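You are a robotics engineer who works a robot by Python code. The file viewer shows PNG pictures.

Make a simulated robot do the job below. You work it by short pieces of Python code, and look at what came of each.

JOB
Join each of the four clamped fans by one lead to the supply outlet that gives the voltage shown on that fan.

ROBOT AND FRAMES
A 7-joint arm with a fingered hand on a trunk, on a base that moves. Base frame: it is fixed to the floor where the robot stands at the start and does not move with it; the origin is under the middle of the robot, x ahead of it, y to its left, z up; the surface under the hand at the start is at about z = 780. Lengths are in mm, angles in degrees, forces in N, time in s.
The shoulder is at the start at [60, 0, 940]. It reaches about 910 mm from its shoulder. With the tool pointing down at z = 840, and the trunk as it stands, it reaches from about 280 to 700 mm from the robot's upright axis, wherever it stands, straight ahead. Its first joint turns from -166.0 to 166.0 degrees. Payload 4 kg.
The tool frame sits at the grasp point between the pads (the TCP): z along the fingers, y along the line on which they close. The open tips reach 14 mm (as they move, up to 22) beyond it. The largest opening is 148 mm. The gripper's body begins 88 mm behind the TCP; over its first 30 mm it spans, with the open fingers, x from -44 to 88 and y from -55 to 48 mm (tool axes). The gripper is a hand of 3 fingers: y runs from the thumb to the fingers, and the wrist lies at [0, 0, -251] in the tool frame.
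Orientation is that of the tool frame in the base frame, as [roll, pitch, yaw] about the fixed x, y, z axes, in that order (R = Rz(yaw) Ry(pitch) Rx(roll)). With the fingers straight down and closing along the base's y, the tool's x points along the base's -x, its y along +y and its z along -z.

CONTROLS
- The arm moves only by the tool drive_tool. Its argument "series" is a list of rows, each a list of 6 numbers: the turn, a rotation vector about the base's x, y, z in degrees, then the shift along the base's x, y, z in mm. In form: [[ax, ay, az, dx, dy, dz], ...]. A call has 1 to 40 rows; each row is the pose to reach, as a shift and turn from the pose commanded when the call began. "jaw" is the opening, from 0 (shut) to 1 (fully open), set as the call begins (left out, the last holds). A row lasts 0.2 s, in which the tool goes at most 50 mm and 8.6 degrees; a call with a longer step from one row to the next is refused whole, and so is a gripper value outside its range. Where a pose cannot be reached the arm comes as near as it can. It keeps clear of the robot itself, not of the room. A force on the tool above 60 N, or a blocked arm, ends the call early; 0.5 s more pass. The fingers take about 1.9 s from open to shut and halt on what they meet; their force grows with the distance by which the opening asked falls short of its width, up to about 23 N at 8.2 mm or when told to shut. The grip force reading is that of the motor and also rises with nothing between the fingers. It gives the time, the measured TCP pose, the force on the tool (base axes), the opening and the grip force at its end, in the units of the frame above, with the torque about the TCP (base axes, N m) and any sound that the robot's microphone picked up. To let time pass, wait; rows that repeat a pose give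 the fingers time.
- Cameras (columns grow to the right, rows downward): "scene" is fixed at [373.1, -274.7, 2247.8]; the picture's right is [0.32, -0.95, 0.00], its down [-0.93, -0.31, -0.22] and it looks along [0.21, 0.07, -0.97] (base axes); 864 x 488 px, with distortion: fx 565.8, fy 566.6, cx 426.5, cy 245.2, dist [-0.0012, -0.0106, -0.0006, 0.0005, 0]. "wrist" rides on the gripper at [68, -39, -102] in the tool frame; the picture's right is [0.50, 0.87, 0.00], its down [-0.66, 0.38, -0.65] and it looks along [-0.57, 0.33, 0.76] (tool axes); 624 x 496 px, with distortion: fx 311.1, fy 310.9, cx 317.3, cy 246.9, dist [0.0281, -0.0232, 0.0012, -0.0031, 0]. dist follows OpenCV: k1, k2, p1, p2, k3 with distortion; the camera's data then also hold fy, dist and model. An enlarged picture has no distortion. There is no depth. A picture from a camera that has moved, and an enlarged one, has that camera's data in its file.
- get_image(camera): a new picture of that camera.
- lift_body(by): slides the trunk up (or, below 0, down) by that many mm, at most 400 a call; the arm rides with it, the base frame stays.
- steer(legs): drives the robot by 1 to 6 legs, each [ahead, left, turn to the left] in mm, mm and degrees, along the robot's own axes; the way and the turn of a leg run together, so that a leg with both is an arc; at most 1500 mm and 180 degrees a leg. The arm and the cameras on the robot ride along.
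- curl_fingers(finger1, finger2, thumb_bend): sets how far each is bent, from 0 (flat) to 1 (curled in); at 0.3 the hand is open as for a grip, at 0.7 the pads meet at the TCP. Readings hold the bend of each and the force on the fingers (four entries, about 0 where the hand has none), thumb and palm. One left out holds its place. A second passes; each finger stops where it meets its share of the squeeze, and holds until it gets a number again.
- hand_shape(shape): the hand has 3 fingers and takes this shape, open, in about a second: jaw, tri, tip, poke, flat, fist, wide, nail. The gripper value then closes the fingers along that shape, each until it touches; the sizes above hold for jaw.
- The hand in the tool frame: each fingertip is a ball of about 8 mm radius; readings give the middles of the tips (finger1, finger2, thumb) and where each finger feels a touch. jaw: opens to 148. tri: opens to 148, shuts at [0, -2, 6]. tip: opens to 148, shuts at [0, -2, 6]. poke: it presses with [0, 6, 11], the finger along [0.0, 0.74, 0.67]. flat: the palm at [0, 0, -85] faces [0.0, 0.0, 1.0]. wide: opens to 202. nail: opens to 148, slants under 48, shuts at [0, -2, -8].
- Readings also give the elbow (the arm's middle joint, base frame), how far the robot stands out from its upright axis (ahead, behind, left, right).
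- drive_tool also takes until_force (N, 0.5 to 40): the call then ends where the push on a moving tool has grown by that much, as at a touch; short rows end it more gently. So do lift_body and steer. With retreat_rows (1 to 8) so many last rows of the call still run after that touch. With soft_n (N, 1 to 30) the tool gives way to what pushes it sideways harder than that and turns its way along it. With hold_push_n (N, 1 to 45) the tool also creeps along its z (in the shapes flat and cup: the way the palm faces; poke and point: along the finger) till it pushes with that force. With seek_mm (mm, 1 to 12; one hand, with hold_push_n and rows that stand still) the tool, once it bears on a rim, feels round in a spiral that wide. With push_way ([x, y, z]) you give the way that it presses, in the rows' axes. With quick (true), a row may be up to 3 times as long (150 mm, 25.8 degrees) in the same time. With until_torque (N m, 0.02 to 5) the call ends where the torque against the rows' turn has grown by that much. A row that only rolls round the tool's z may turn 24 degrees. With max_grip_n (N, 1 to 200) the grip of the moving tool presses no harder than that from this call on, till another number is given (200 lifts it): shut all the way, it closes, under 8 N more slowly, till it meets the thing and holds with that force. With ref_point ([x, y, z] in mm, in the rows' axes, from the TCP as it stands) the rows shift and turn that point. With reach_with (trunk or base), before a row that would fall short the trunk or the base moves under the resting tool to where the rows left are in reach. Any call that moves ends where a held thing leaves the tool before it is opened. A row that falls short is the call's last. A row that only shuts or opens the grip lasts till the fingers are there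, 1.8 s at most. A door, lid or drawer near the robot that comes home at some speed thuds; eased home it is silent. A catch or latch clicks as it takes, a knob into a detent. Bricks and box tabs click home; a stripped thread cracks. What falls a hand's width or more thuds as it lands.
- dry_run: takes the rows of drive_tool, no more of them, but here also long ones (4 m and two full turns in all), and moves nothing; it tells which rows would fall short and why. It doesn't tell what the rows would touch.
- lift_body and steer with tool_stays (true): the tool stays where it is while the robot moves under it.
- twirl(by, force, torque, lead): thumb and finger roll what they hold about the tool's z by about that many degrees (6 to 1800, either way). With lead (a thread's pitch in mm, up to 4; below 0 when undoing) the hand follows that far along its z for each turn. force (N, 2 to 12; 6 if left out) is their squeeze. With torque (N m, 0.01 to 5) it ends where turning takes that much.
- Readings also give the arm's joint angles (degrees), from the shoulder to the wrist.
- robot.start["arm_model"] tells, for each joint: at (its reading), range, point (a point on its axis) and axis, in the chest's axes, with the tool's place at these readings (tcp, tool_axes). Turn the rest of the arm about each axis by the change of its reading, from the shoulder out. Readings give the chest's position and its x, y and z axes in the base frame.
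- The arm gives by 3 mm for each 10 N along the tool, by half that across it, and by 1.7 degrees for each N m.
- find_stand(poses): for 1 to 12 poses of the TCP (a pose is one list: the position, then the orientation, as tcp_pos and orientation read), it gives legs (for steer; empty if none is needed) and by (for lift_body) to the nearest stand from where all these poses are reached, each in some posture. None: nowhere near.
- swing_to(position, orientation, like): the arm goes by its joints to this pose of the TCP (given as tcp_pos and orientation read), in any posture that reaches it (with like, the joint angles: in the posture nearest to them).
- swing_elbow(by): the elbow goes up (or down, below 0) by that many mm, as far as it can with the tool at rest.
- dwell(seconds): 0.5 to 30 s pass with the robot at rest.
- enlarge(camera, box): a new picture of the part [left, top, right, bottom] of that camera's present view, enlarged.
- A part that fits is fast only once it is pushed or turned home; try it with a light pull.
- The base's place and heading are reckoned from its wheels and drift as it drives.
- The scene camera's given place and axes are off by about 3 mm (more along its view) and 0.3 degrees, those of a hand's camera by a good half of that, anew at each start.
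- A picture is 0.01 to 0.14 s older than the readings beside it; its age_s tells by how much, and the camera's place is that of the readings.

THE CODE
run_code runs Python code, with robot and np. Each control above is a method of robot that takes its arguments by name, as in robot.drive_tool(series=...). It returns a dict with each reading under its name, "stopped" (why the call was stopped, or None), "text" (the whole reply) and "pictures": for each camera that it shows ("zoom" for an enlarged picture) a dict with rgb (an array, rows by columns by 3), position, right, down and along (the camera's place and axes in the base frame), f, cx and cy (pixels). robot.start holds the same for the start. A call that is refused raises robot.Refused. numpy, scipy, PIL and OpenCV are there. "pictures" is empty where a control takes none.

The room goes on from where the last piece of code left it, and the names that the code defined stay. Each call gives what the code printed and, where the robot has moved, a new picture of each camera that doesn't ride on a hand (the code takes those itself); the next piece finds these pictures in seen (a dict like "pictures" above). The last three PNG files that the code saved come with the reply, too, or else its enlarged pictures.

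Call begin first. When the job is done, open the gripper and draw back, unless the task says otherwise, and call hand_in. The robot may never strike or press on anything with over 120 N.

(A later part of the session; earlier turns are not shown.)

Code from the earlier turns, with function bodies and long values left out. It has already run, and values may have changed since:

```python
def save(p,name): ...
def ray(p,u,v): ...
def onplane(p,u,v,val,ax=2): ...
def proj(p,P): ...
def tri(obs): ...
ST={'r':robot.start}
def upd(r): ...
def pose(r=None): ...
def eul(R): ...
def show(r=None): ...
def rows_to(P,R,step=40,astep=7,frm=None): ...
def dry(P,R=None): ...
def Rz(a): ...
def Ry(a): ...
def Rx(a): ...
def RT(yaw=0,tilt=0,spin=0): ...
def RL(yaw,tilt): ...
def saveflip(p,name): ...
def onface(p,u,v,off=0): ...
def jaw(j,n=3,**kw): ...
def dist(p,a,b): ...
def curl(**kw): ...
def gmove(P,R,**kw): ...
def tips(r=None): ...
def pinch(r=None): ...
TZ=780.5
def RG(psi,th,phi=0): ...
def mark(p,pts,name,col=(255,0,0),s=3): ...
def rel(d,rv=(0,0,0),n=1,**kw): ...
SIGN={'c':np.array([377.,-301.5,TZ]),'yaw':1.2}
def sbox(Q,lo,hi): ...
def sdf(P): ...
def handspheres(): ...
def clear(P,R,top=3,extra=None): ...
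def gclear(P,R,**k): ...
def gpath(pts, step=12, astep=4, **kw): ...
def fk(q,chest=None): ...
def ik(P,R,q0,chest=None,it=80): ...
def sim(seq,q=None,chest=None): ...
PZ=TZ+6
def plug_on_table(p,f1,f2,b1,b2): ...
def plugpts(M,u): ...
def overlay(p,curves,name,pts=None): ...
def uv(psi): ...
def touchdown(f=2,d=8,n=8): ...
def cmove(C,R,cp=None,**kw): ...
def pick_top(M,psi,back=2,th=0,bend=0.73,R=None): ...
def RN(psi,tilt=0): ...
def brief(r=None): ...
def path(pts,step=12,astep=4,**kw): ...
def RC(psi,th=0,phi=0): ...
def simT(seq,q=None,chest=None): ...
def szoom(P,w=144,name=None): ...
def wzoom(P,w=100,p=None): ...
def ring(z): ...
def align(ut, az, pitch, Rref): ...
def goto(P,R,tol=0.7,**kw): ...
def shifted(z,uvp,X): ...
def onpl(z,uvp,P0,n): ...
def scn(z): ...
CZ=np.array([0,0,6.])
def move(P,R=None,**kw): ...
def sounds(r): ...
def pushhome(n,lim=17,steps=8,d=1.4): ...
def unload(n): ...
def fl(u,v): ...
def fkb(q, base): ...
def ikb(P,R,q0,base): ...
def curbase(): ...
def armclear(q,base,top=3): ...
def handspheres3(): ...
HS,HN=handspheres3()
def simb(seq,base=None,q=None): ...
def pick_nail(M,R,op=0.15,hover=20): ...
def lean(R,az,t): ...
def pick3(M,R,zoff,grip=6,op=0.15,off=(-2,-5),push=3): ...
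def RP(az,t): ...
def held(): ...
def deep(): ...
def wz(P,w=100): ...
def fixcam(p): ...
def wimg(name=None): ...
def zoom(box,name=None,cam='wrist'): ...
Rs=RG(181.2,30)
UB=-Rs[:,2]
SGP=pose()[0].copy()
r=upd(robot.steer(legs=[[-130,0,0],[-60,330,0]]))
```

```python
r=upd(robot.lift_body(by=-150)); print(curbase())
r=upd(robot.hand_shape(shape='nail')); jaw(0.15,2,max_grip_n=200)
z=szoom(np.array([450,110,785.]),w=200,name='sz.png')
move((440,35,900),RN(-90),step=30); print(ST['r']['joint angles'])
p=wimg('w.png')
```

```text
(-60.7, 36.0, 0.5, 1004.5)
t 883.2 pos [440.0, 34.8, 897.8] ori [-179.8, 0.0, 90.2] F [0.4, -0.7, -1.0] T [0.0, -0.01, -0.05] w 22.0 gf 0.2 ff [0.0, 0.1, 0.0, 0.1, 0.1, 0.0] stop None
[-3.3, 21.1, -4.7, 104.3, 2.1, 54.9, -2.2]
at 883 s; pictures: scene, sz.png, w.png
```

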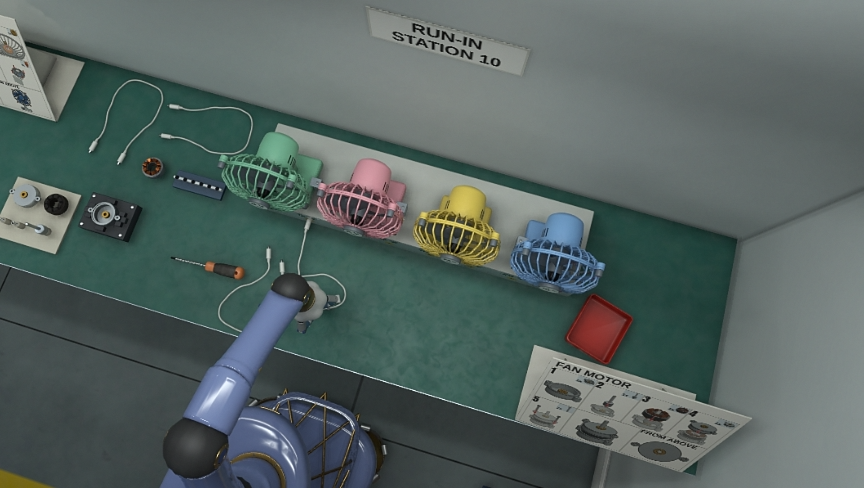

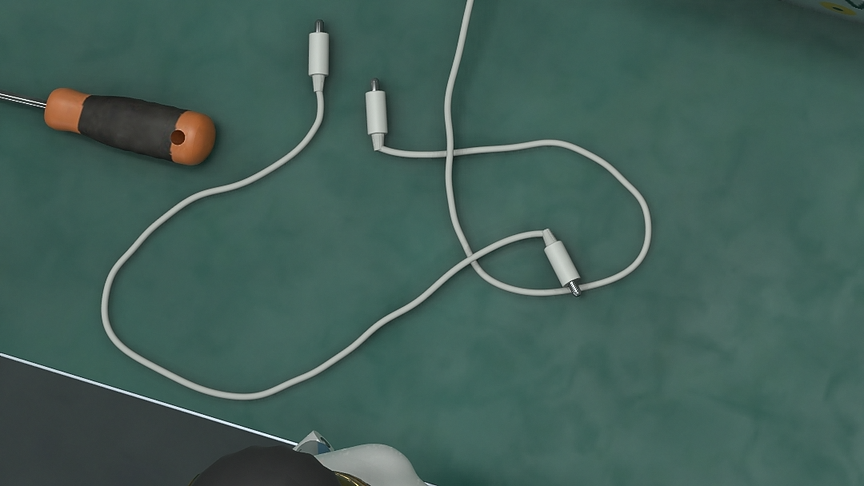

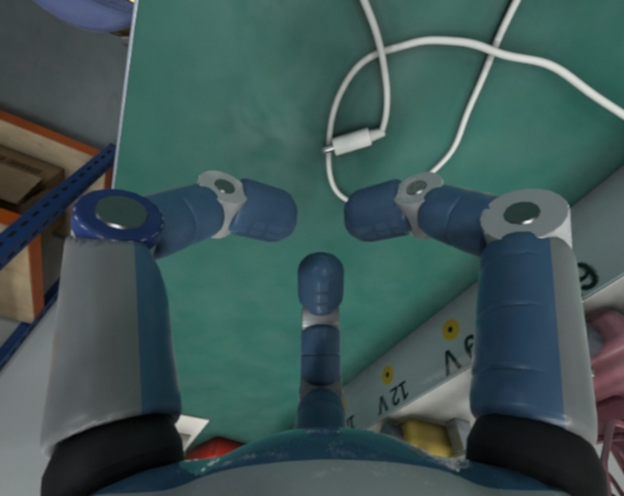

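```python
M0=onplane(p,352,141,PZ); print(M0)
R=RN(-131)
goto(M0+[0,0,55],R,step=20)
z=wzoom(M0,w=140); save(z,'z.png')
```

```text
[462.9  39.3 786.5]
at 886 s; pictures: scene, z.png
```

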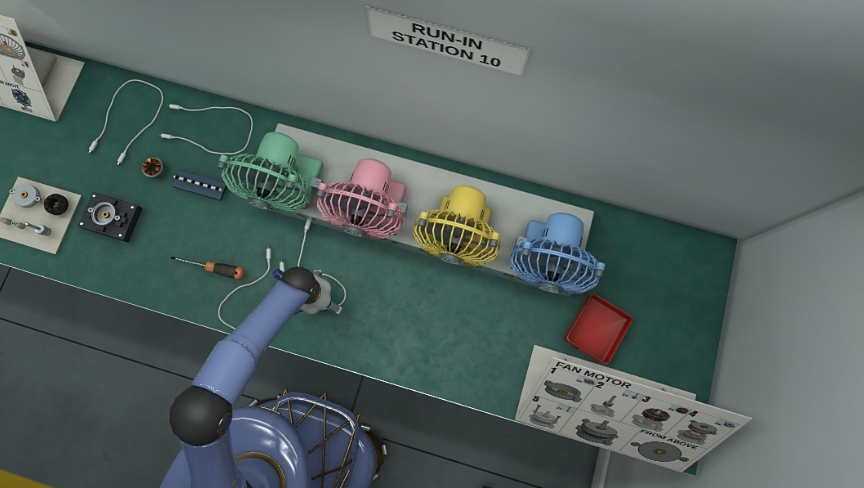

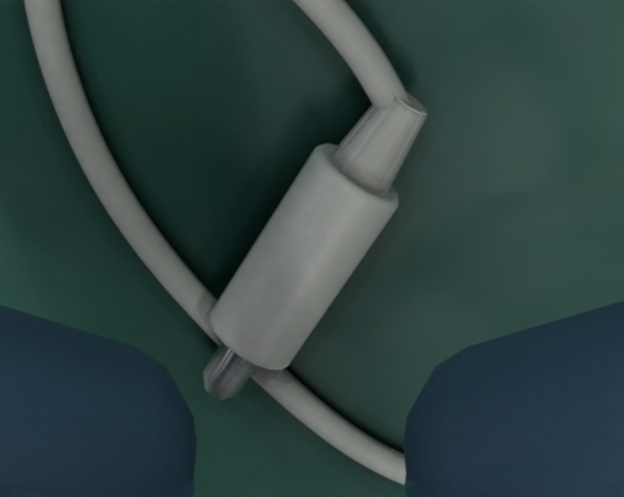

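```python
M,psi=plug_on_table(z,(210,320),(286,368),(320,148),(398,198))
for uvp in [(200,305),(140,230),(90,140),(290,385),(350,435),(400,465)]:
    Q=onplane(z,*uvp,TZ+2)-M; print(uvp,'s %.1f t %.1f'%(Q@uv(psi),Q@uv(psi+90)))
def edge_x(y): return np.interp(y,[-720,-300,30,156,800],[335,324,314,310,293])
overlay(z,plugpts(M,uv(psi)),'z.png')
simb([(M+[0,0,10],RN(psi)),(M+[0,0,45],RN(psi)),((330,40,830),RN(-180)),((276,40,790),RN(-180,-30)),((276,40,768),RN(-180,-45))])
print(HN[:50]); print(HS.shape)
```

```text
mid [461.2  37.5 786.5] psi -131.5 len 26.6
(200, 305) s 13.5 t -7.2
(140, 230) s 8.1 t -18.5
(90, 140) s 0.7 t -28.8
(290, 385) s 18.0 t 9.0
(350, 435) s 20.8 t 20.3
(400, 465) s 21.6 t 29.2
[461.2  37.5 796.5] q [ -8.5  34.5 -11.4 104.1   9.6  42.4  34. ] err 0.0 (18, 'table', 'f150') (123, 'cage', 'fore')
[461.2  37.5 831.5] q [ -9.1  30.8 -12.3 103.    8.5  47.1  34.8] err 0.0 (35, 'table', 'f30') (125, 'cage', 'fore')
[330.  40. 830.] q [-23.3  14.8 -25.3 131.2  10.8  35.8  80.4] err 0.0 (51, 'table', 'f30') (140, 'cage', 'fore')
[276.  40. 790.] q [ 14.6  -9.   15.5 147.   -6.6 -12.7  98.8] err 276.3 (29, 'table', 'f30') (148, 'table', 'chest')
[276.  40. 768.] q [ -1.7 -84.    0.2 147.   -2.4  32.3  93.7] err 516.4 (25, 'table', 'f30') (148, 'table', 'chest')
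['f30', 'f30', 'f30', 'f30', 'p30', 'p30', 'p30', 'p30', 'p30', 'f150', 'f150', 'f150', 'f150', 'p150', 'p150', 'p150', 'p150', 'p150', 'f270', 'f270', 'f270', 'f270', 'p270', 'p270', 'p270', 'p270', 'p270', 'body', 'body', 'body', 'body', 'body', 'body', 'body', 'body', 'body', 'body', 'body', 'body', 'body', 'body', 'body', 'body', 'body', 'body', 'body', 'body', 'body', 'body', 'body']
(59, 4)
at 886 s; pictures: z.png
```

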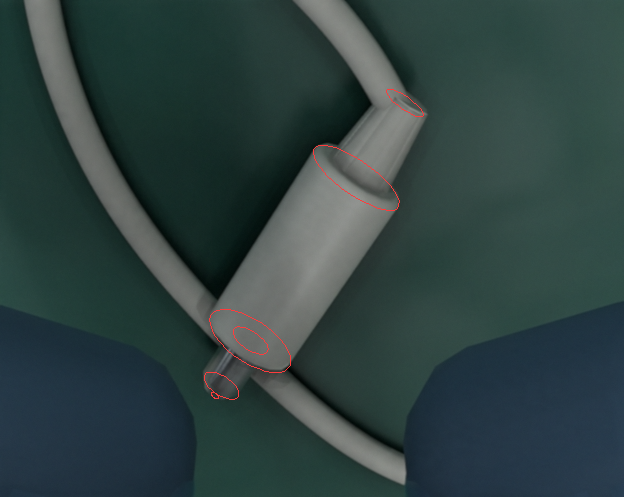

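```python
r=upd(robot.steer(legs=[[-55,0,0]],tool_stays=True)); show(); print(curbase(),r['joint angles'])
goto(M+[0,0,55],RN(psi),step=20)
z=wzoom(M,w=140); overlay(z,plugpts(M,uv(psi)),'z.png')
simb([(M+[0,0,10],RN(psi)),(M+[0,0,45],RN(psi)),((330,40,830),RN(-180)),((270,40,790),RN(-180,-10)),((270,40,778),RN(-180,-20))])
```

```text
t 887.8 pos [462.4, 39.4, 841.0] ori [179.7, 0.0, 48.8] F [0.3, 1.2, -0.8] T [0.0, 0.01, -0.05] w 22.0 gf 0.1 ff [0.0, 0.0, 0.1, 0.0, 0.0, 0.0] stop None
(-115.3, 35.0, 0.1, 1004.3) [-8.4, 37.8, -11.7, 88.4, 8.7, 54.6, 35.4]
[461.2  37.5 796.5] q [ -7.8  41.8 -11.   90.    9.7  49.1  34.8] err 0.0 (18, 'table', 'f150') (123, 'cage', 'fore')
[461.2  37.5 831.5] q [ -8.2  38.5 -11.6  88.9   9.   53.5  35.4] err 0.0 (35, 'table', 'f30') (125, 'cage', 'fore')
[330.  40. 830.] q [-21.9  22.1 -24.7 120.1  14.   40.4  78.2] err 0.0 (51, 'table', 'f30') (140, 'cage', 'fore')
[270.  40. 790.] q [-18.9  15.7 -19.3 142.1  21.2  13.9  70.7] err 0.0 (26, 'table', 'f30') (203, 'table', 'chest')
[270.  40. 778.] q [  9.4  15.7  11.  147.   28.9  -6.7  61.5] err 38.9 (24, 'table', 'f30') (203, 'table', 'chest')
at 888 s; pictures: scene, z.png
```

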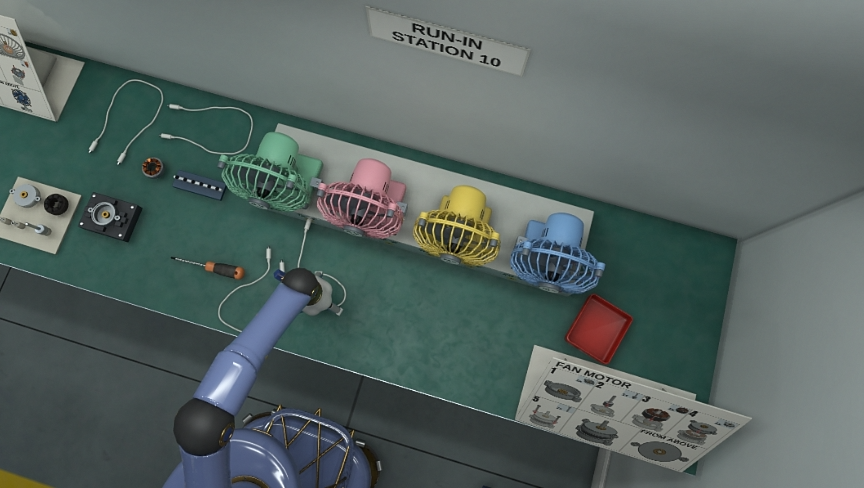

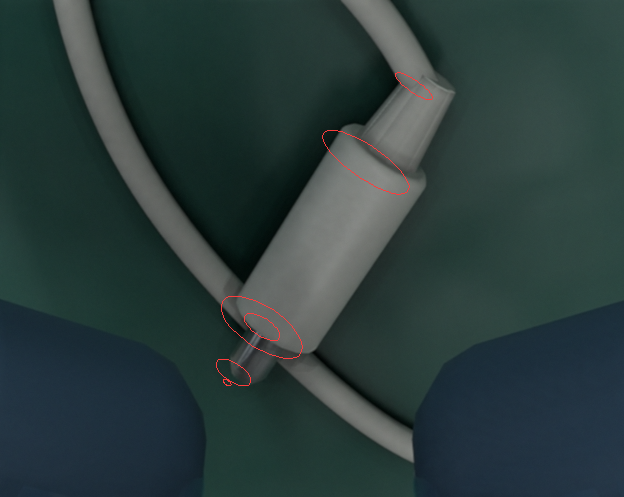

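```python
M,psi=plug_on_table(z,(237,299),(315,348),(347,127),(426,178))
print('edge',onplane(p,134,10,TZ),onplane(p,115,180,TZ))
ok=pick3(M,RN(psi),0,grip=5,off=(-1.5,-4)); print(ok,deep())
```

```text
mid [463.4  37.8 786.5] psi -131.9 len 26.2
edge [316.4  37.6 780.5] [322.8 -82.7 780.5]
[467.3, 36.2, 781.6] F [-0.2, -0.1, 1.8] w 22.2 tips [[16.8, 9.6, -8.6], [-17.1, 8.7, -8.0], [-0.2, -19.0, -8.2]] ff [0.0, 0.0, 0.0, 0.0, 0.0, 0.0] touch None STOP:stopped in row 8: the force on the tool changed by as much as was asked; the commanded pose now lies on the row's line, as far along as the tool got
[467.6, 36.3, 781.2] F [-0.8, -0.3, 1.0] w 13.7 tips [[9.3, 8.3, -9.3], [-9.7, 7.8, -9.1], [0.4, -15.0, -9.3]] ff [3.1, 2.8, 0.1, 0.0, 5.5, 0.1] touch [[6.9, 0.2, -3.5], [-9.5, 1.2, -4.5], [-0.2, -9.7, -6.2]] 
[467.9, 35.7, 794.1] F [0.4, -1.2, -0.8] w 13.2 tips [[8.8, 7.4, -8.9], [-10.7, 8.2, -9.6], [0.4, -15.0, -9.3]] ff [3.1, 2.8, 0.1, 0.0, 5.4, 0.0] touch [[7.2, 1.4, -4.5], [-8.5, 0.4, -3.9], [0.5, -10.0, -6.2]] 
True False
at 897 s; pictures: scene, g.png
```

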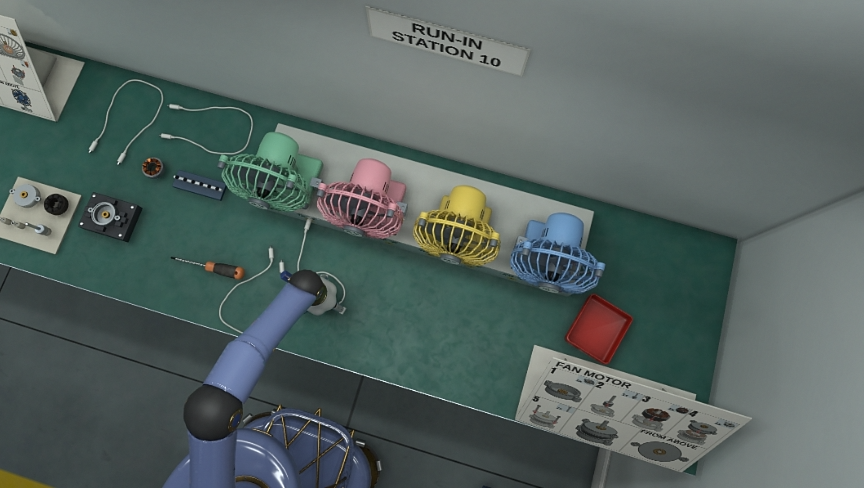

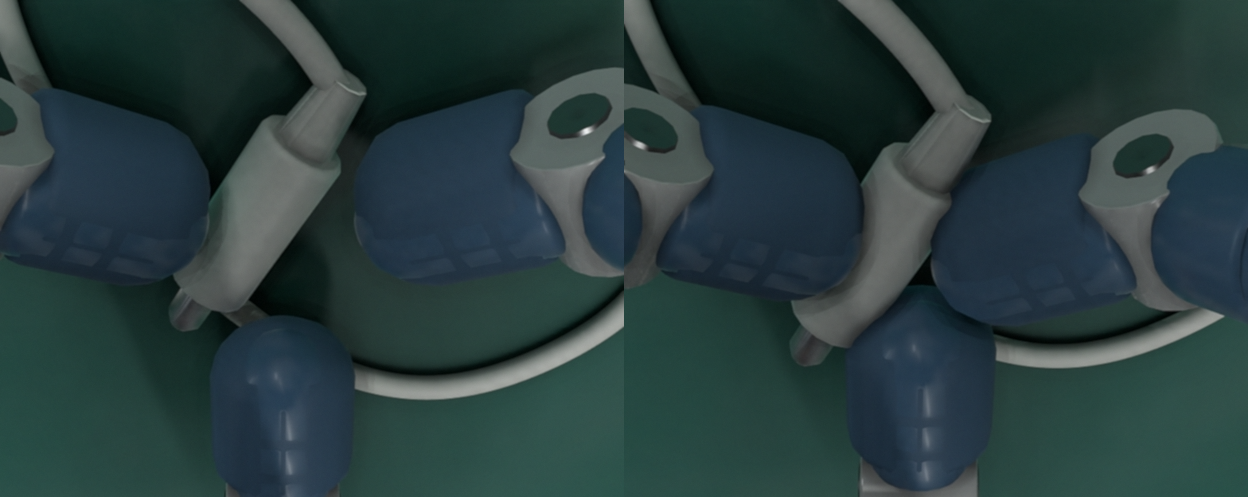

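```python
move((475,25,815),RN(psi),quiet=True,step=12); print(ST['r'].get('touch'))
move((520,-30,815),RN(-140),quiet=True,step=18); print(ST['r'].get('touch'))
if held(): move((440,-10,812),RN(-175),quiet=True,step=20); print(ST['r'].get('touch'))
if held(): move((300,10,802),RN(-180),quiet=True,step=20); print(ST['r'].get('touch'))
if held(): move((270,10,786),RN(-180,-5),quiet=True,step=10); brief()
p=wimg('w.png'); z=szoom(np.array([400,110,785.]),w=200,name='sz.png')
```

```text
[[7.1, 1.1, -3.8], [-8.5, 0.7, -4.0], [0.0, -10.0, -5.8]]
[[6.9, 0.6, -3.4], [-8.4, 0.7, -4.6], [0.4, -10.3, -6.4]]
[[7.3, 0.7, -4.3], [-8.1, 1.0, -4.6], [-0.1, -10.4, -6.3]]
[[7.1, 1.6, -3.9], [-7.6, 1.6, -4.0], [-0.8, -10.4, -5.9]]
[269.7, 9.8, 787.2] F [0.0, -0.3, -0.9] w 13.1 tips [[8.8, 7.4, -8.9], [-10.0, 7.1, -10.0], [0.4, -15.0, -9.3]] ff [3.1, 2.7, 0.0, 0.0, 5.5, 0.0] touch [[7.2, 1.2, -4.1], [-7.8, 0.9, -4.4], [-1.0, -10.3, -5.3]]
at 904 s; pictures: scene, w.png, sz.png
```

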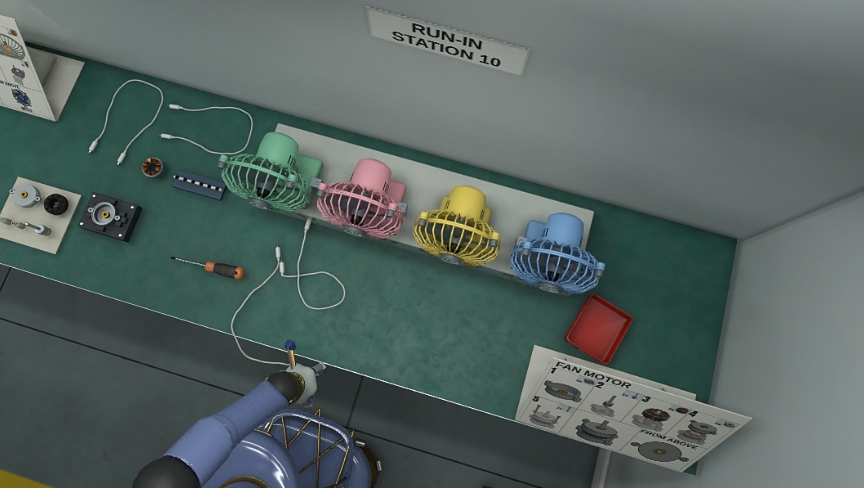

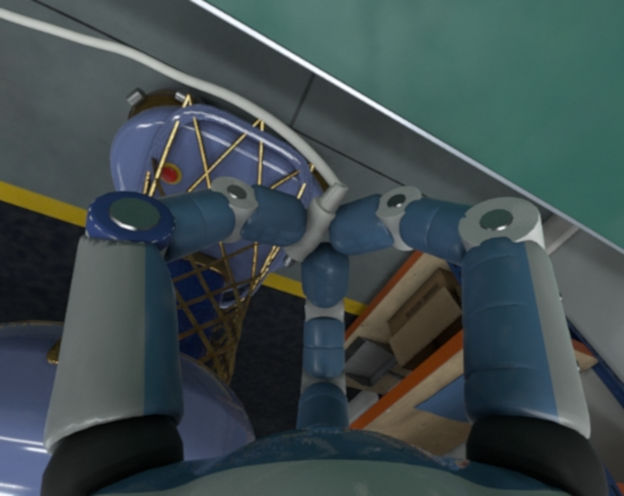

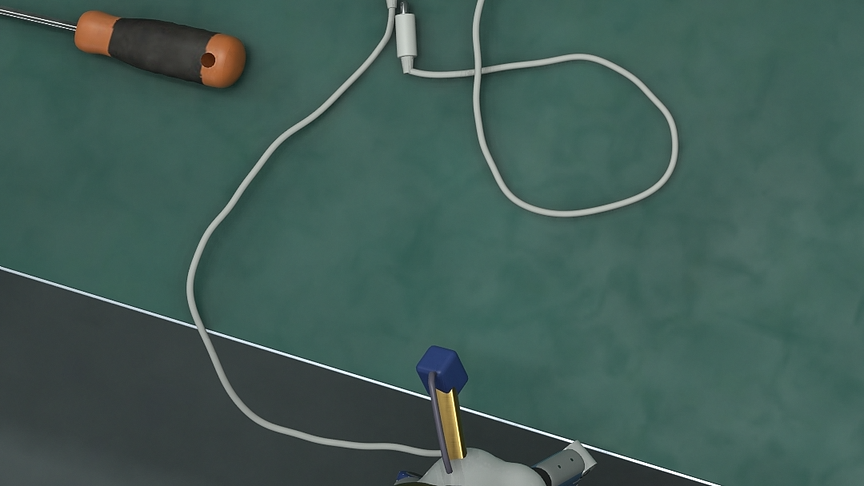

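```python
move((290,0,880),RN(-180),quiet=True,step=25); print(ST['r'].get('touch'))
if held(): move((480,-110,960),RN(-180),quiet=True,step=28); print(ST['r'].get('touch'))
z=szoom(np.array([430,30,785.]),w=240,name='sz0.png')
if held(): move((380,-135,860),RN(-180),quiet=True,step=20); print(ST['r'].get('touch'))
if held(): move((277,-140,790),RN(-180,-5),quiet=True,step=18); brief()
p=wimg('w.png'); z=szoom(np.array([430,30,785.]),w=240,name='sz.png')
```

```text
[[7.2, 1.2, -4.7], [-7.6, 1.2, -5.1], [0.0, -9.9, -6.1]]
[[7.4, 1.2, -3.1], [-7.8, 1.4, -4.3], [0.3, -10.3, -6.3]]
[[6.6, 1.2, -2.6], [-7.7, 1.6, -4.0], [0.1, -9.7, -6.6]]
!! SHORT by 4.1 [8.6, 23.9, -23.5, 127.4, 24.9, 28.3, 38.7] []
[279.2, -137.8, 792.6] F [-0.5, -0.7, 0.2] w 13.2 tips [[8.7, 7.1, -9.3], [-8.7, 6.7, -10.3], [0.4, -15.0, -9.3]] ff [3.2, 2.4, 0.1, 0.0, 5.1, 0.1] touch [[6.5, 0.9, -3.5], [-7.0, 1.9, -3.7], [-0.2, -10.0, -6.0]]
at 911 s; pictures: scene, sz0.png, w.png, sz.png
```

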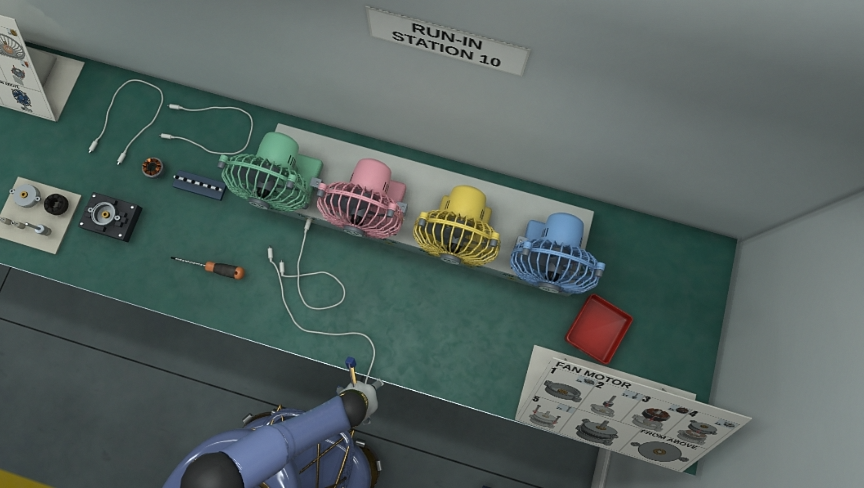

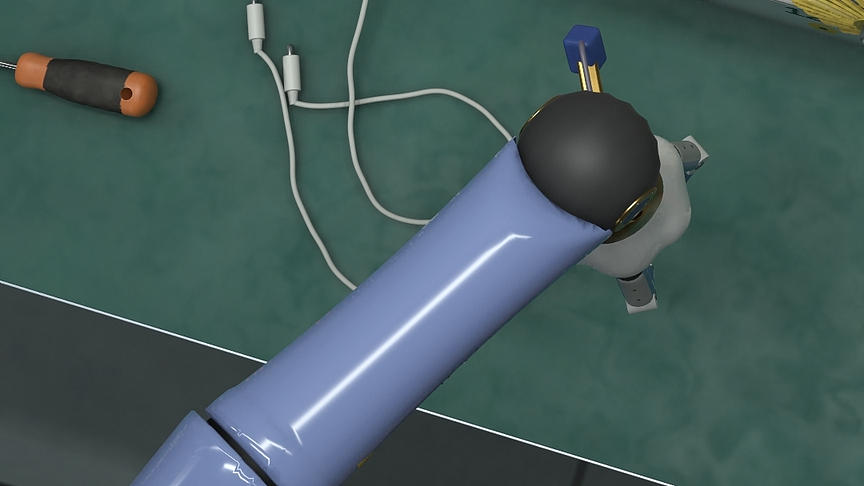

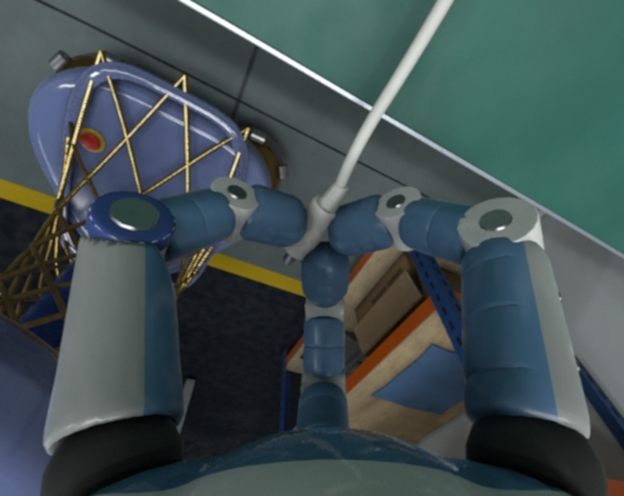

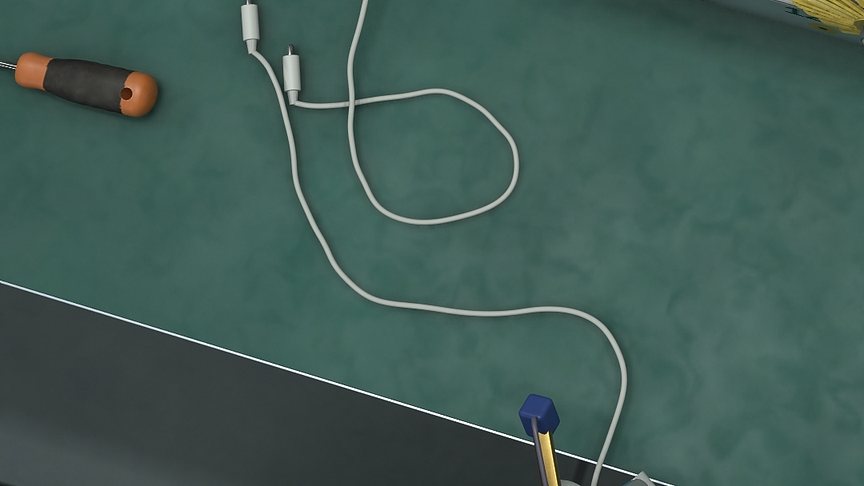

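```python
E1,E2=onplane(p,260,45,TZ),onplane(p,500,180,TZ); print('edge',E1,E2)
ex=np.interp(-140,[E2[1],E1[1]],[E2[0],E1[0]]); print(ex)
move((ex-49,-140,778),RN(-180,-8),quiet=True,step=6); brief()
jaw(0.2,3,max_grip_n=200); brief()
rel([-5,0,35],n=3); dw=upd(robot.dwell(seconds=1.5))
p=wimg('w.png')
```

```text
edge [321.7 -90.8 780.5] [ 327.3 -197.2  780.5]
324.3017179187361
[272.8, -142.1, 776.9] F [-0.2, -0.2, 0.8] w 13.2 tips [[8.7, 7.1, -9.3], [-8.7, 6.7, -10.3], [0.4, -15.0, -9.3]] ff [3.2, 2.3, 0.1, 0.1, 5.1, 0.0] touch [[6.7, 0.9, -3.0], [-7.3, 0.2, -3.3], [-0.2, -9.7, -5.9]] 
[272.8, -142.1, 777.0] F [-0.2, 0.6, 0.2] w 28.9 tips [[18.6, 11.1, -8.0], [-19.6, 10.6, -8.0], [-0.2, -22.9, -8.7]] ff [0.0, 0.1, 0.1, 0.1, 0.1, 0.0] touch None
at 917 s; pictures: scene, w.png
```

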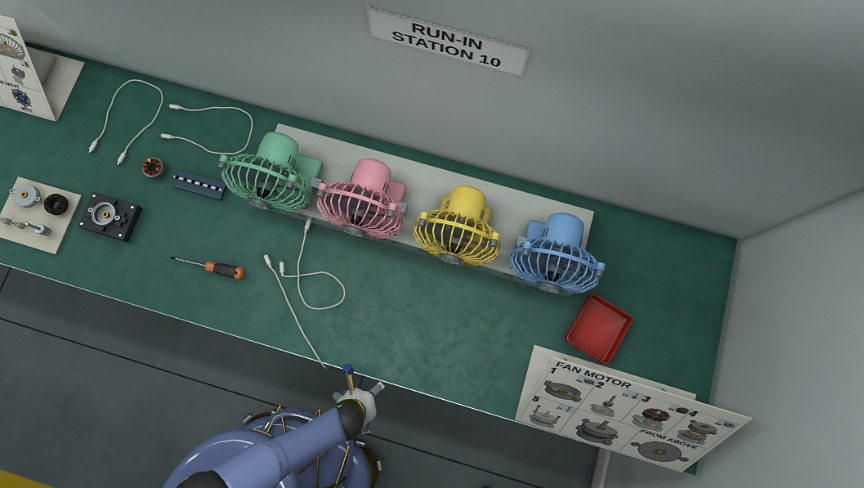

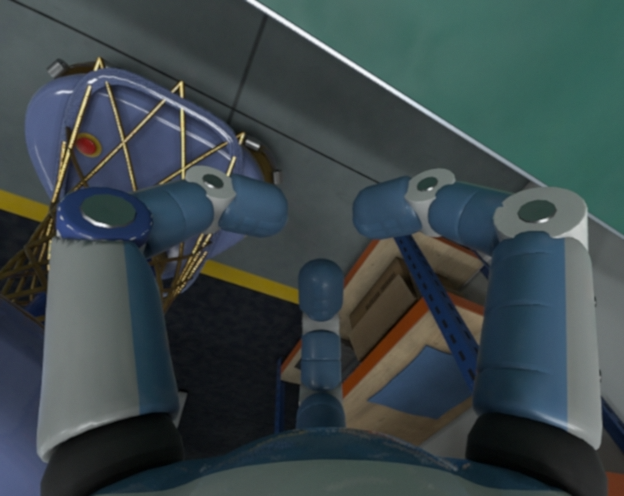

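```python
z0=szoom(np.array([430,80,785.]),w=200,name='sz0.png')
upd(robot.dwell(seconds=1.0))
z=szoom(np.array([430,80,785.]),w=200,name='sz.png')
print(np.abs(z0['rgb'].astype(int)-z['rgb']).max(), (np.abs(z0['rgb'].astype(int)-z['rgb']).max(2)>50).sum())
```

```text
84 30
at 922 s; pictures: scene, sz0.png, sz.png
```

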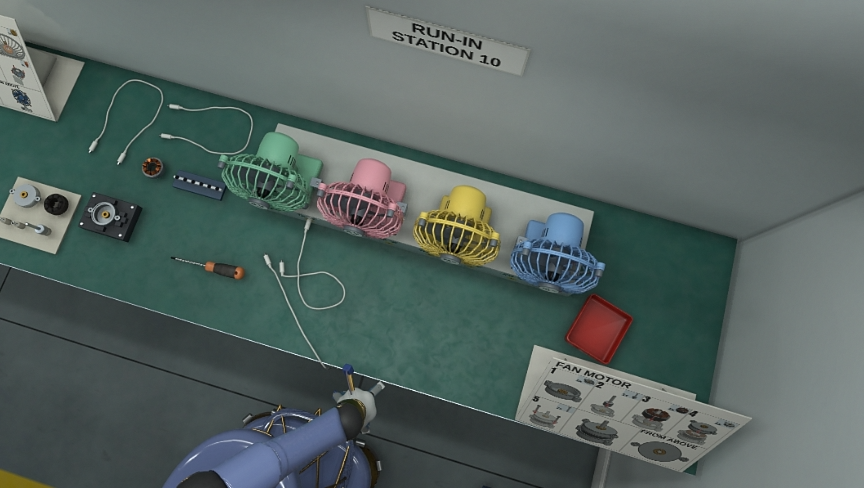

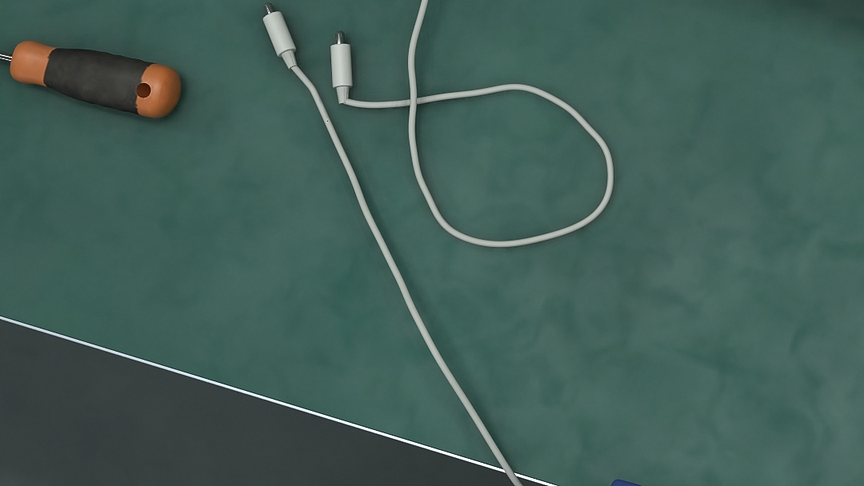

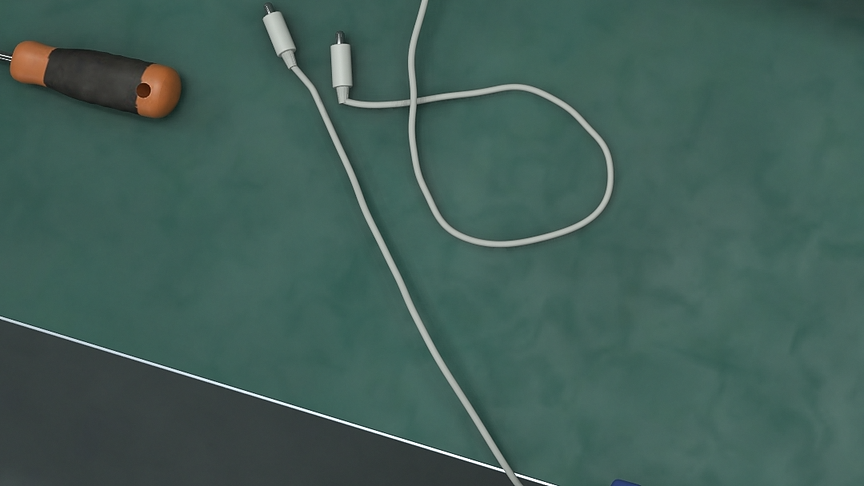

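```python
b=list(curbase()); b[0]=-215; b[3]=950
Rh=RC(180,-30)
print(Rh[:,2],Rh@[np.cos(np.radians(30)),np.sin(np.radians(30)),0])
q0=np.array(ST['r']['joint angles']); print(q0)
simb([((150,-100,790),RC(180,-10)),((200,-10,660),Rh),((250,-10,590),Rh),((295,-10,520),Rh)],base=tuple(b),q=q0)
r=upd(robot.steer(legs=[[-100,0,0]])); print(curbase()); show()
```

```text
[ 0.5 -0.  -0.9] [-0.9  0.  -0.5]
[ 10.6  18.9 -23.3 130.4  24.9  27.7  35.9]
[ 150. -100.  790.] q [-38.3  19.6 -72.4 137.7  44.2  35.4 172. ] err 0.0 (110, 'table', 'f30') (256, 'table', 'fore')
[200. -10. 660.] q [-28.3  45.2 -39.6 147.  145.5  45.8  98.3] err 25.9 (108, 'table', 'f150') (212, 'table', 'fore')
[250. -10. 590.] q [-24.7  59.8 -33.1 135.6 150.6  46.9 101.4] err 0.0 (85, 'table', 'body') (157, 'table', 'fore')
[295. -10. 520.] q [-21.7  71.8 -29.1 120.5 153.6  43.9 103.8] err 0.0 (84, 'table', 'body') (110, 'table', 'fore')
(-212.3, 33.4, -0.2, 1004.3)
t 923.0 pos [171.9, -142.6, 811.6] ori [179.8, -7.7, 0.2] F [1.2, 0.0, -0.2] T [0.03, 0.02, 0.02] w 28.9 gf 0.1 ff [0.0, 0.0, 0.0, 0.0, 0.0, 0.0] stop None
at 923 s; pictures: scene
```

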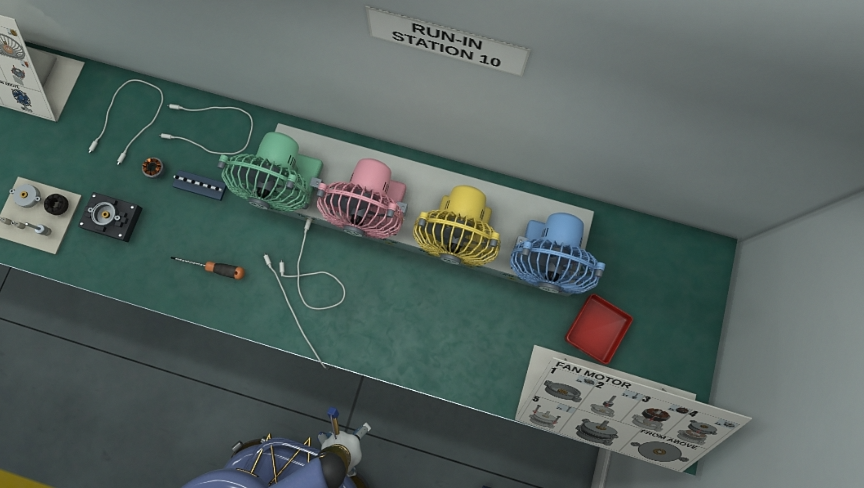

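```python
r=upd(robot.hand_shape(shape='tri')); jaw(0.22,2,max_grip_n=200)
seq=[((190,-60,810),RN(-90)),((190,10,800),RN(0)),((190,20,760),RC(180,-3)),((200,20,660),RC(180,-15)),((230,10,600),RC(180,-30))]
simb(seq)
for P,R in seq[:3]:
    move(P,R,quiet=True,step=25,astep=8); print(ST['r']['joint angles'])
p=wimg('w.png')
```

```text
[190. -60. 810.] q [ 10.5  19.4  -5.1 126.9   3.1  33.8 -18.1] err 0.0 (108, 'table', 'f30') (271, 'table', 'fore')
[190.  10. 800.] q [ 18.7  20.2  16.6 129.6 -10.9  31.5 -83.9] err 0.0 (88, 'table', 'f150') (261, 'table', 'fore')
[190.  20. 760.] q [  19.5   25.7   19.2  133.   -23.    21.1 -101.1] err 0.0 (89, 'table', 'f150') (232, 'table', 'fore')
[200.  20. 660.] q [ -9.3  43.7 -12.2 137.8 -27.3 -17.9 -91.5] err 0.0 (91, 'table', 'f150') (181, 'table', 'fore')
[230.  10. 600.] q [-14.9  63.2 -17.8 135.2 -14.1 -48.4 -97. ] err 0.0 (95, 'table', 'body') (176, 'table', 'fore')
[11.0, 19.5, -5.0, 127.3, 3.0, 33.3, -18.1]
[19.0, 20.4, 16.8, 129.2, -11.7, 31.7, -83.0]
[20.9, 26.4, 20.2, 132.7, -23.5, 21.1, -101.3]
at 933 s; pictures: scene, w.png
```

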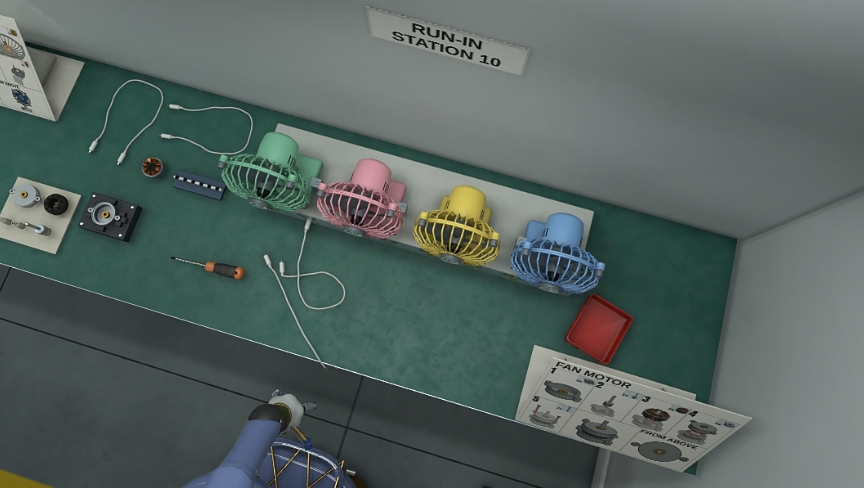

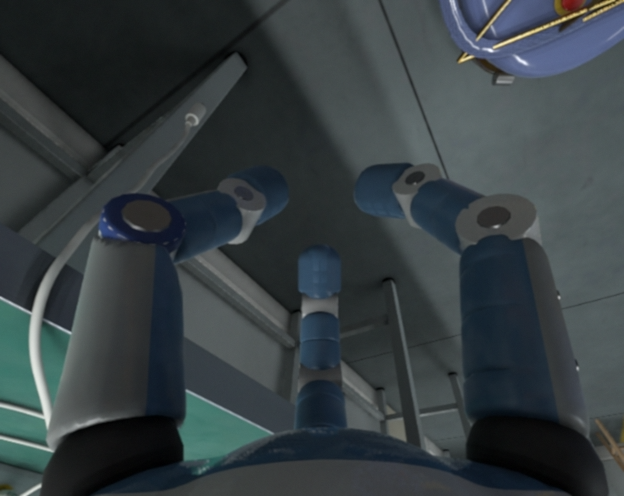

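```python
p1=p
move((200,20,660),RC(180,-15),quiet=True,step=20); print(ST['r']['joint angles'])
p2=wimg('w0.png')
move((215,10,590),RC(180,-30),quiet=True,step=15); print(ST['r']['joint angles'])
p3=wimg('w.png')
```

```text
[-9.4, 43.6, -12.8, 138.1, -27.1, -18.2, -91.4]
[-14.2, 65.7, -17.1, 135.8, -12.8, -51.1, -97.9]
at 936 s; pictures: scene, w0.png, w.png
```

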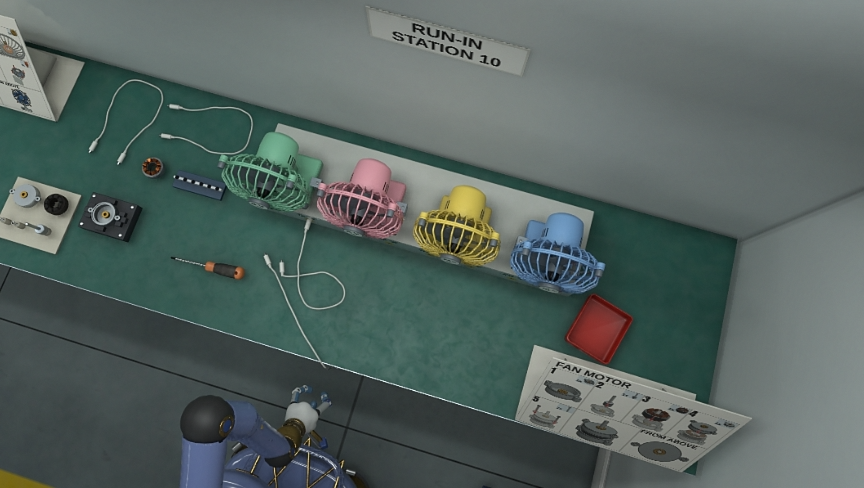

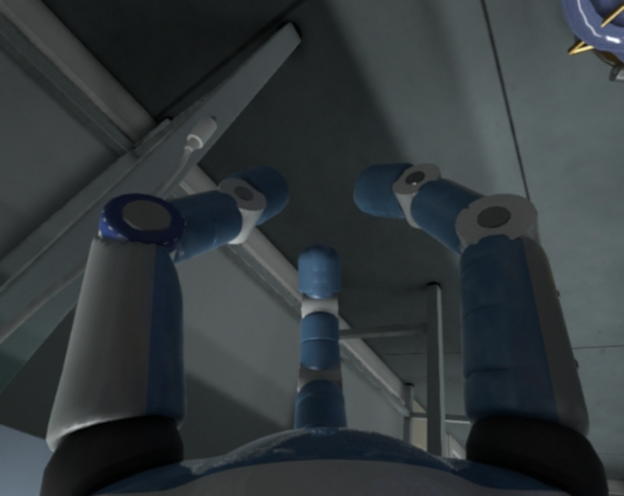

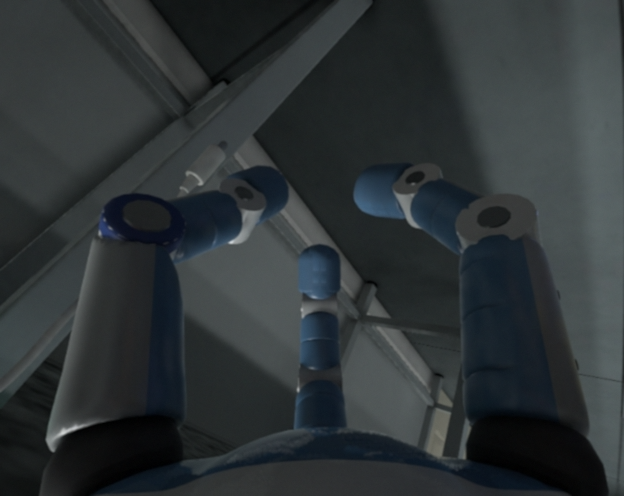

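```python
Mh,res=tri([(p1,196,115),(p2,201,133),(p3,205,164)]); print(Mh,res)
def bright(z,g=2.0):
    a=z['rgb'].astype(float); a=255*np.clip(a/np.percentile(a,99.8),0,1)**0.8
    z=dict(z); z['rgb']=a.astype(np.uint8); return z
za=bright(wzoom(Mh,w=104)); save(za,'za.png')
Rh=RC(180,-30)
move(Mh+[-55,-10,5],Rh,quiet=True,step=12); print(ST['r']['joint angles'])
zb=bright(wzoom(Mh,w=140)); save(zb,'zb.png'); wimg('w.png')
```

```text
[315.7 -14.4 551.7] [1.2, 0.8, 0.4]
[-8.3, 71.0, -18.1, 124.3, -18.9, -46.9, -95.9]
at 938 s; pictures: scene, za.png, zb.png, w.png
```

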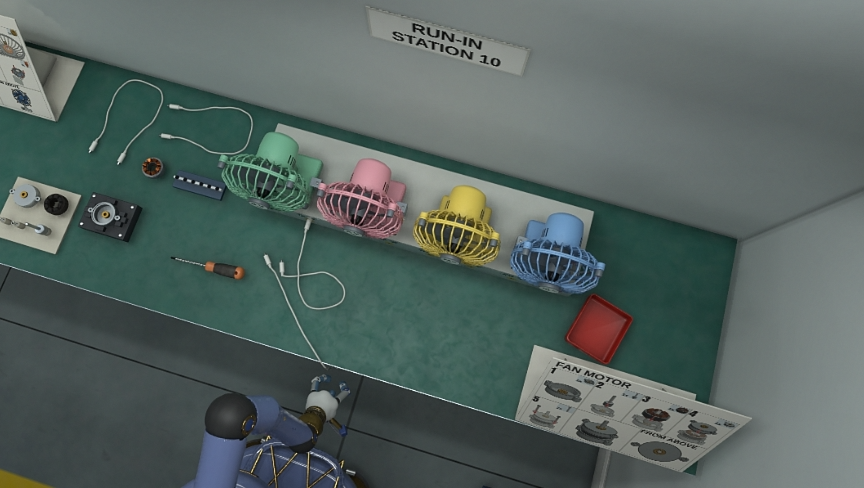

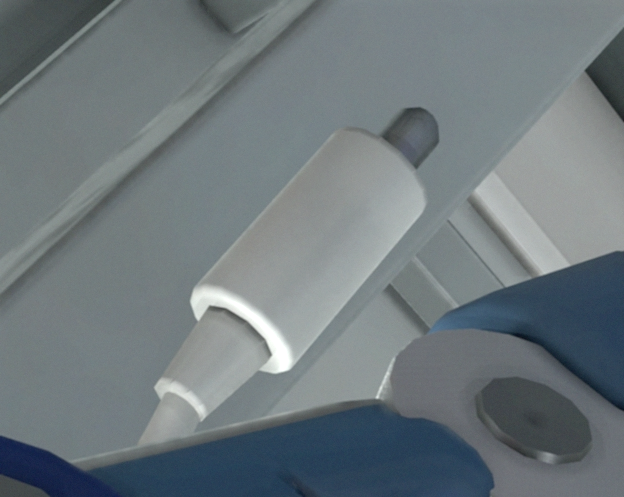

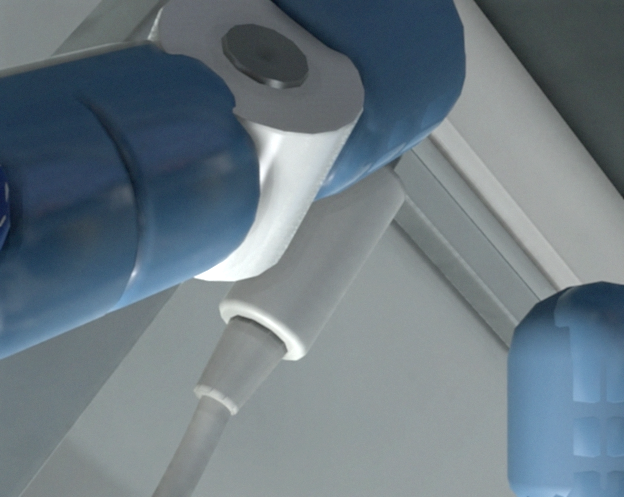

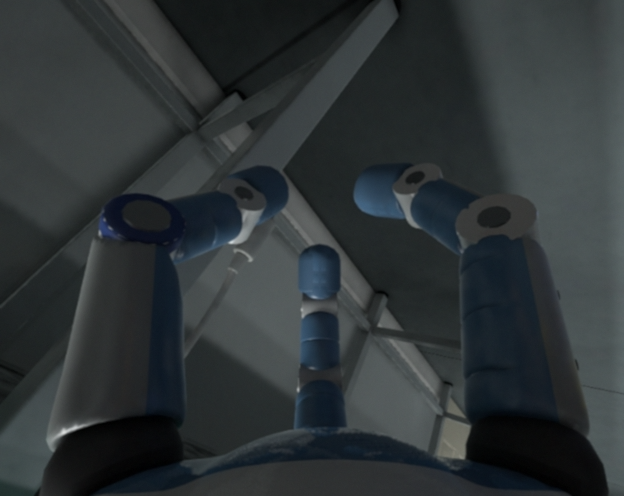

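```python
Bk,res=tri([(za,239,333),(zb,260.5,331.5)]); print(Bk,res)
Re,res=tri([(za,181,399),(zb,217,400)]); print(Re,res,Bk-Re)
Mh=Bk+[0,0,-12.7]
overlay(za,plugpts(Mh,[0,0,-1]),'za2.png')
jaw(0.28,2)
G=Mh+[0,0,2.5]
cmove(G+[-25,0,0],Rh,cp=CZ,step=8); brief()
zb=bright(wzoom(Mh,w=140)); overlay(zb,plugpts(Mh,[0,0,-1]),'zb.png')
```

```text
[316.4 -13.3 564.1] [0.1, 0.1]
[315.8 -13.  574.3] [0.1, 0.1] [  0.6  -0.2 -10.2]
[289.3, -13.1, 559.0] F [-0.1, -0.2, 0.1] w 41.2 tips [[24.0, 13.8, 4.8], [-24.9, 14.1, 5.8], [-0.5, -28.5, 5.9]] ff [0.0, 0.0, 0.0, 0.0, 0.0, 0.0] touch None
at 940 s; pictures: scene, za2.png, zb.png
```

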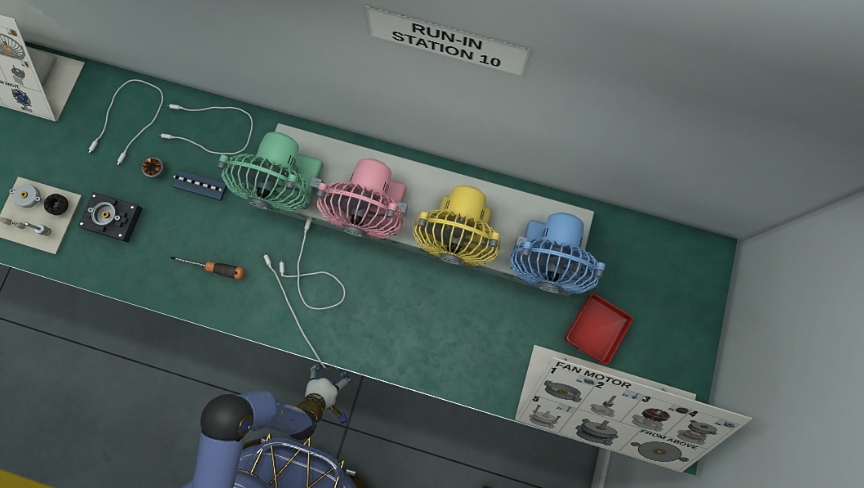

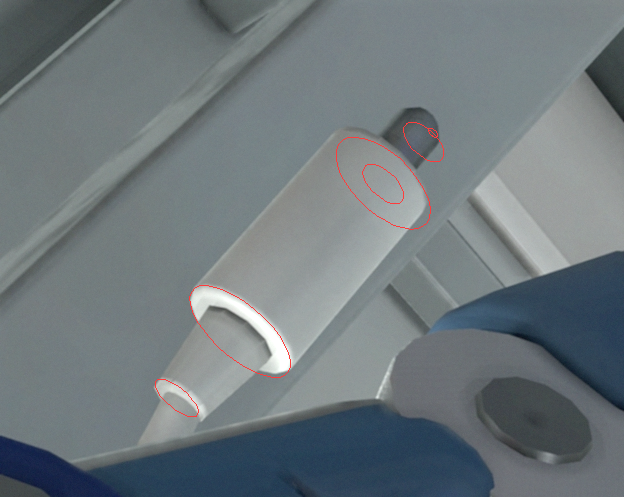

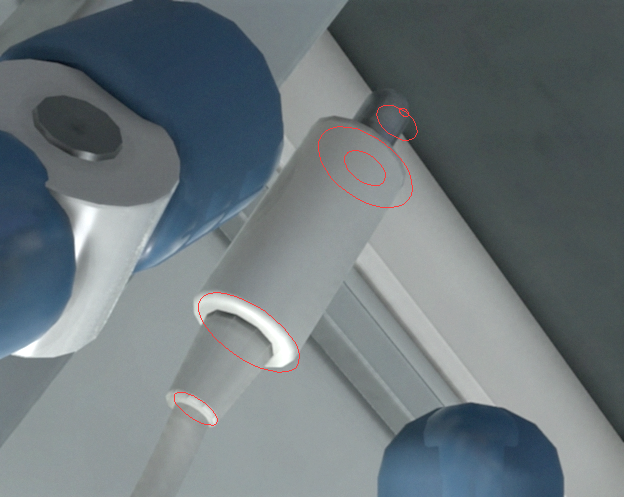

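```python
G=Mh+[0.3,0.3,3.5]
cmove(G,Rh,cp=CZ,step=5); upd(robot.dwell(seconds=0.8)); brief()
print('chuck',pose()[0]+pose()[1]@CZ,G)
zb=bright(zoom([240,140,410,310])); overlay(zb,plugpts(Mh,[0,0,-1]),'zb.png',pts=[pose()[0]+pose()[1]@CZ]); wimg('w.png')
```

```text
[314.7, -12.4, 560.8] F [1.1, -0.1, 0.2] w 41.2 tips [[24.0, 13.8, 4.8], [-24.9, 14.1, 5.8], [-0.5, -28.5, 5.9]] ff [0.1, 0.1, 0.0, 0.0, 0.0, 0.0] touch None 
chuck [317.7 -12.4 555.6] [316.7 -13.  554.9]
at 942 s; pictures: scene, zb.png, w.png
```

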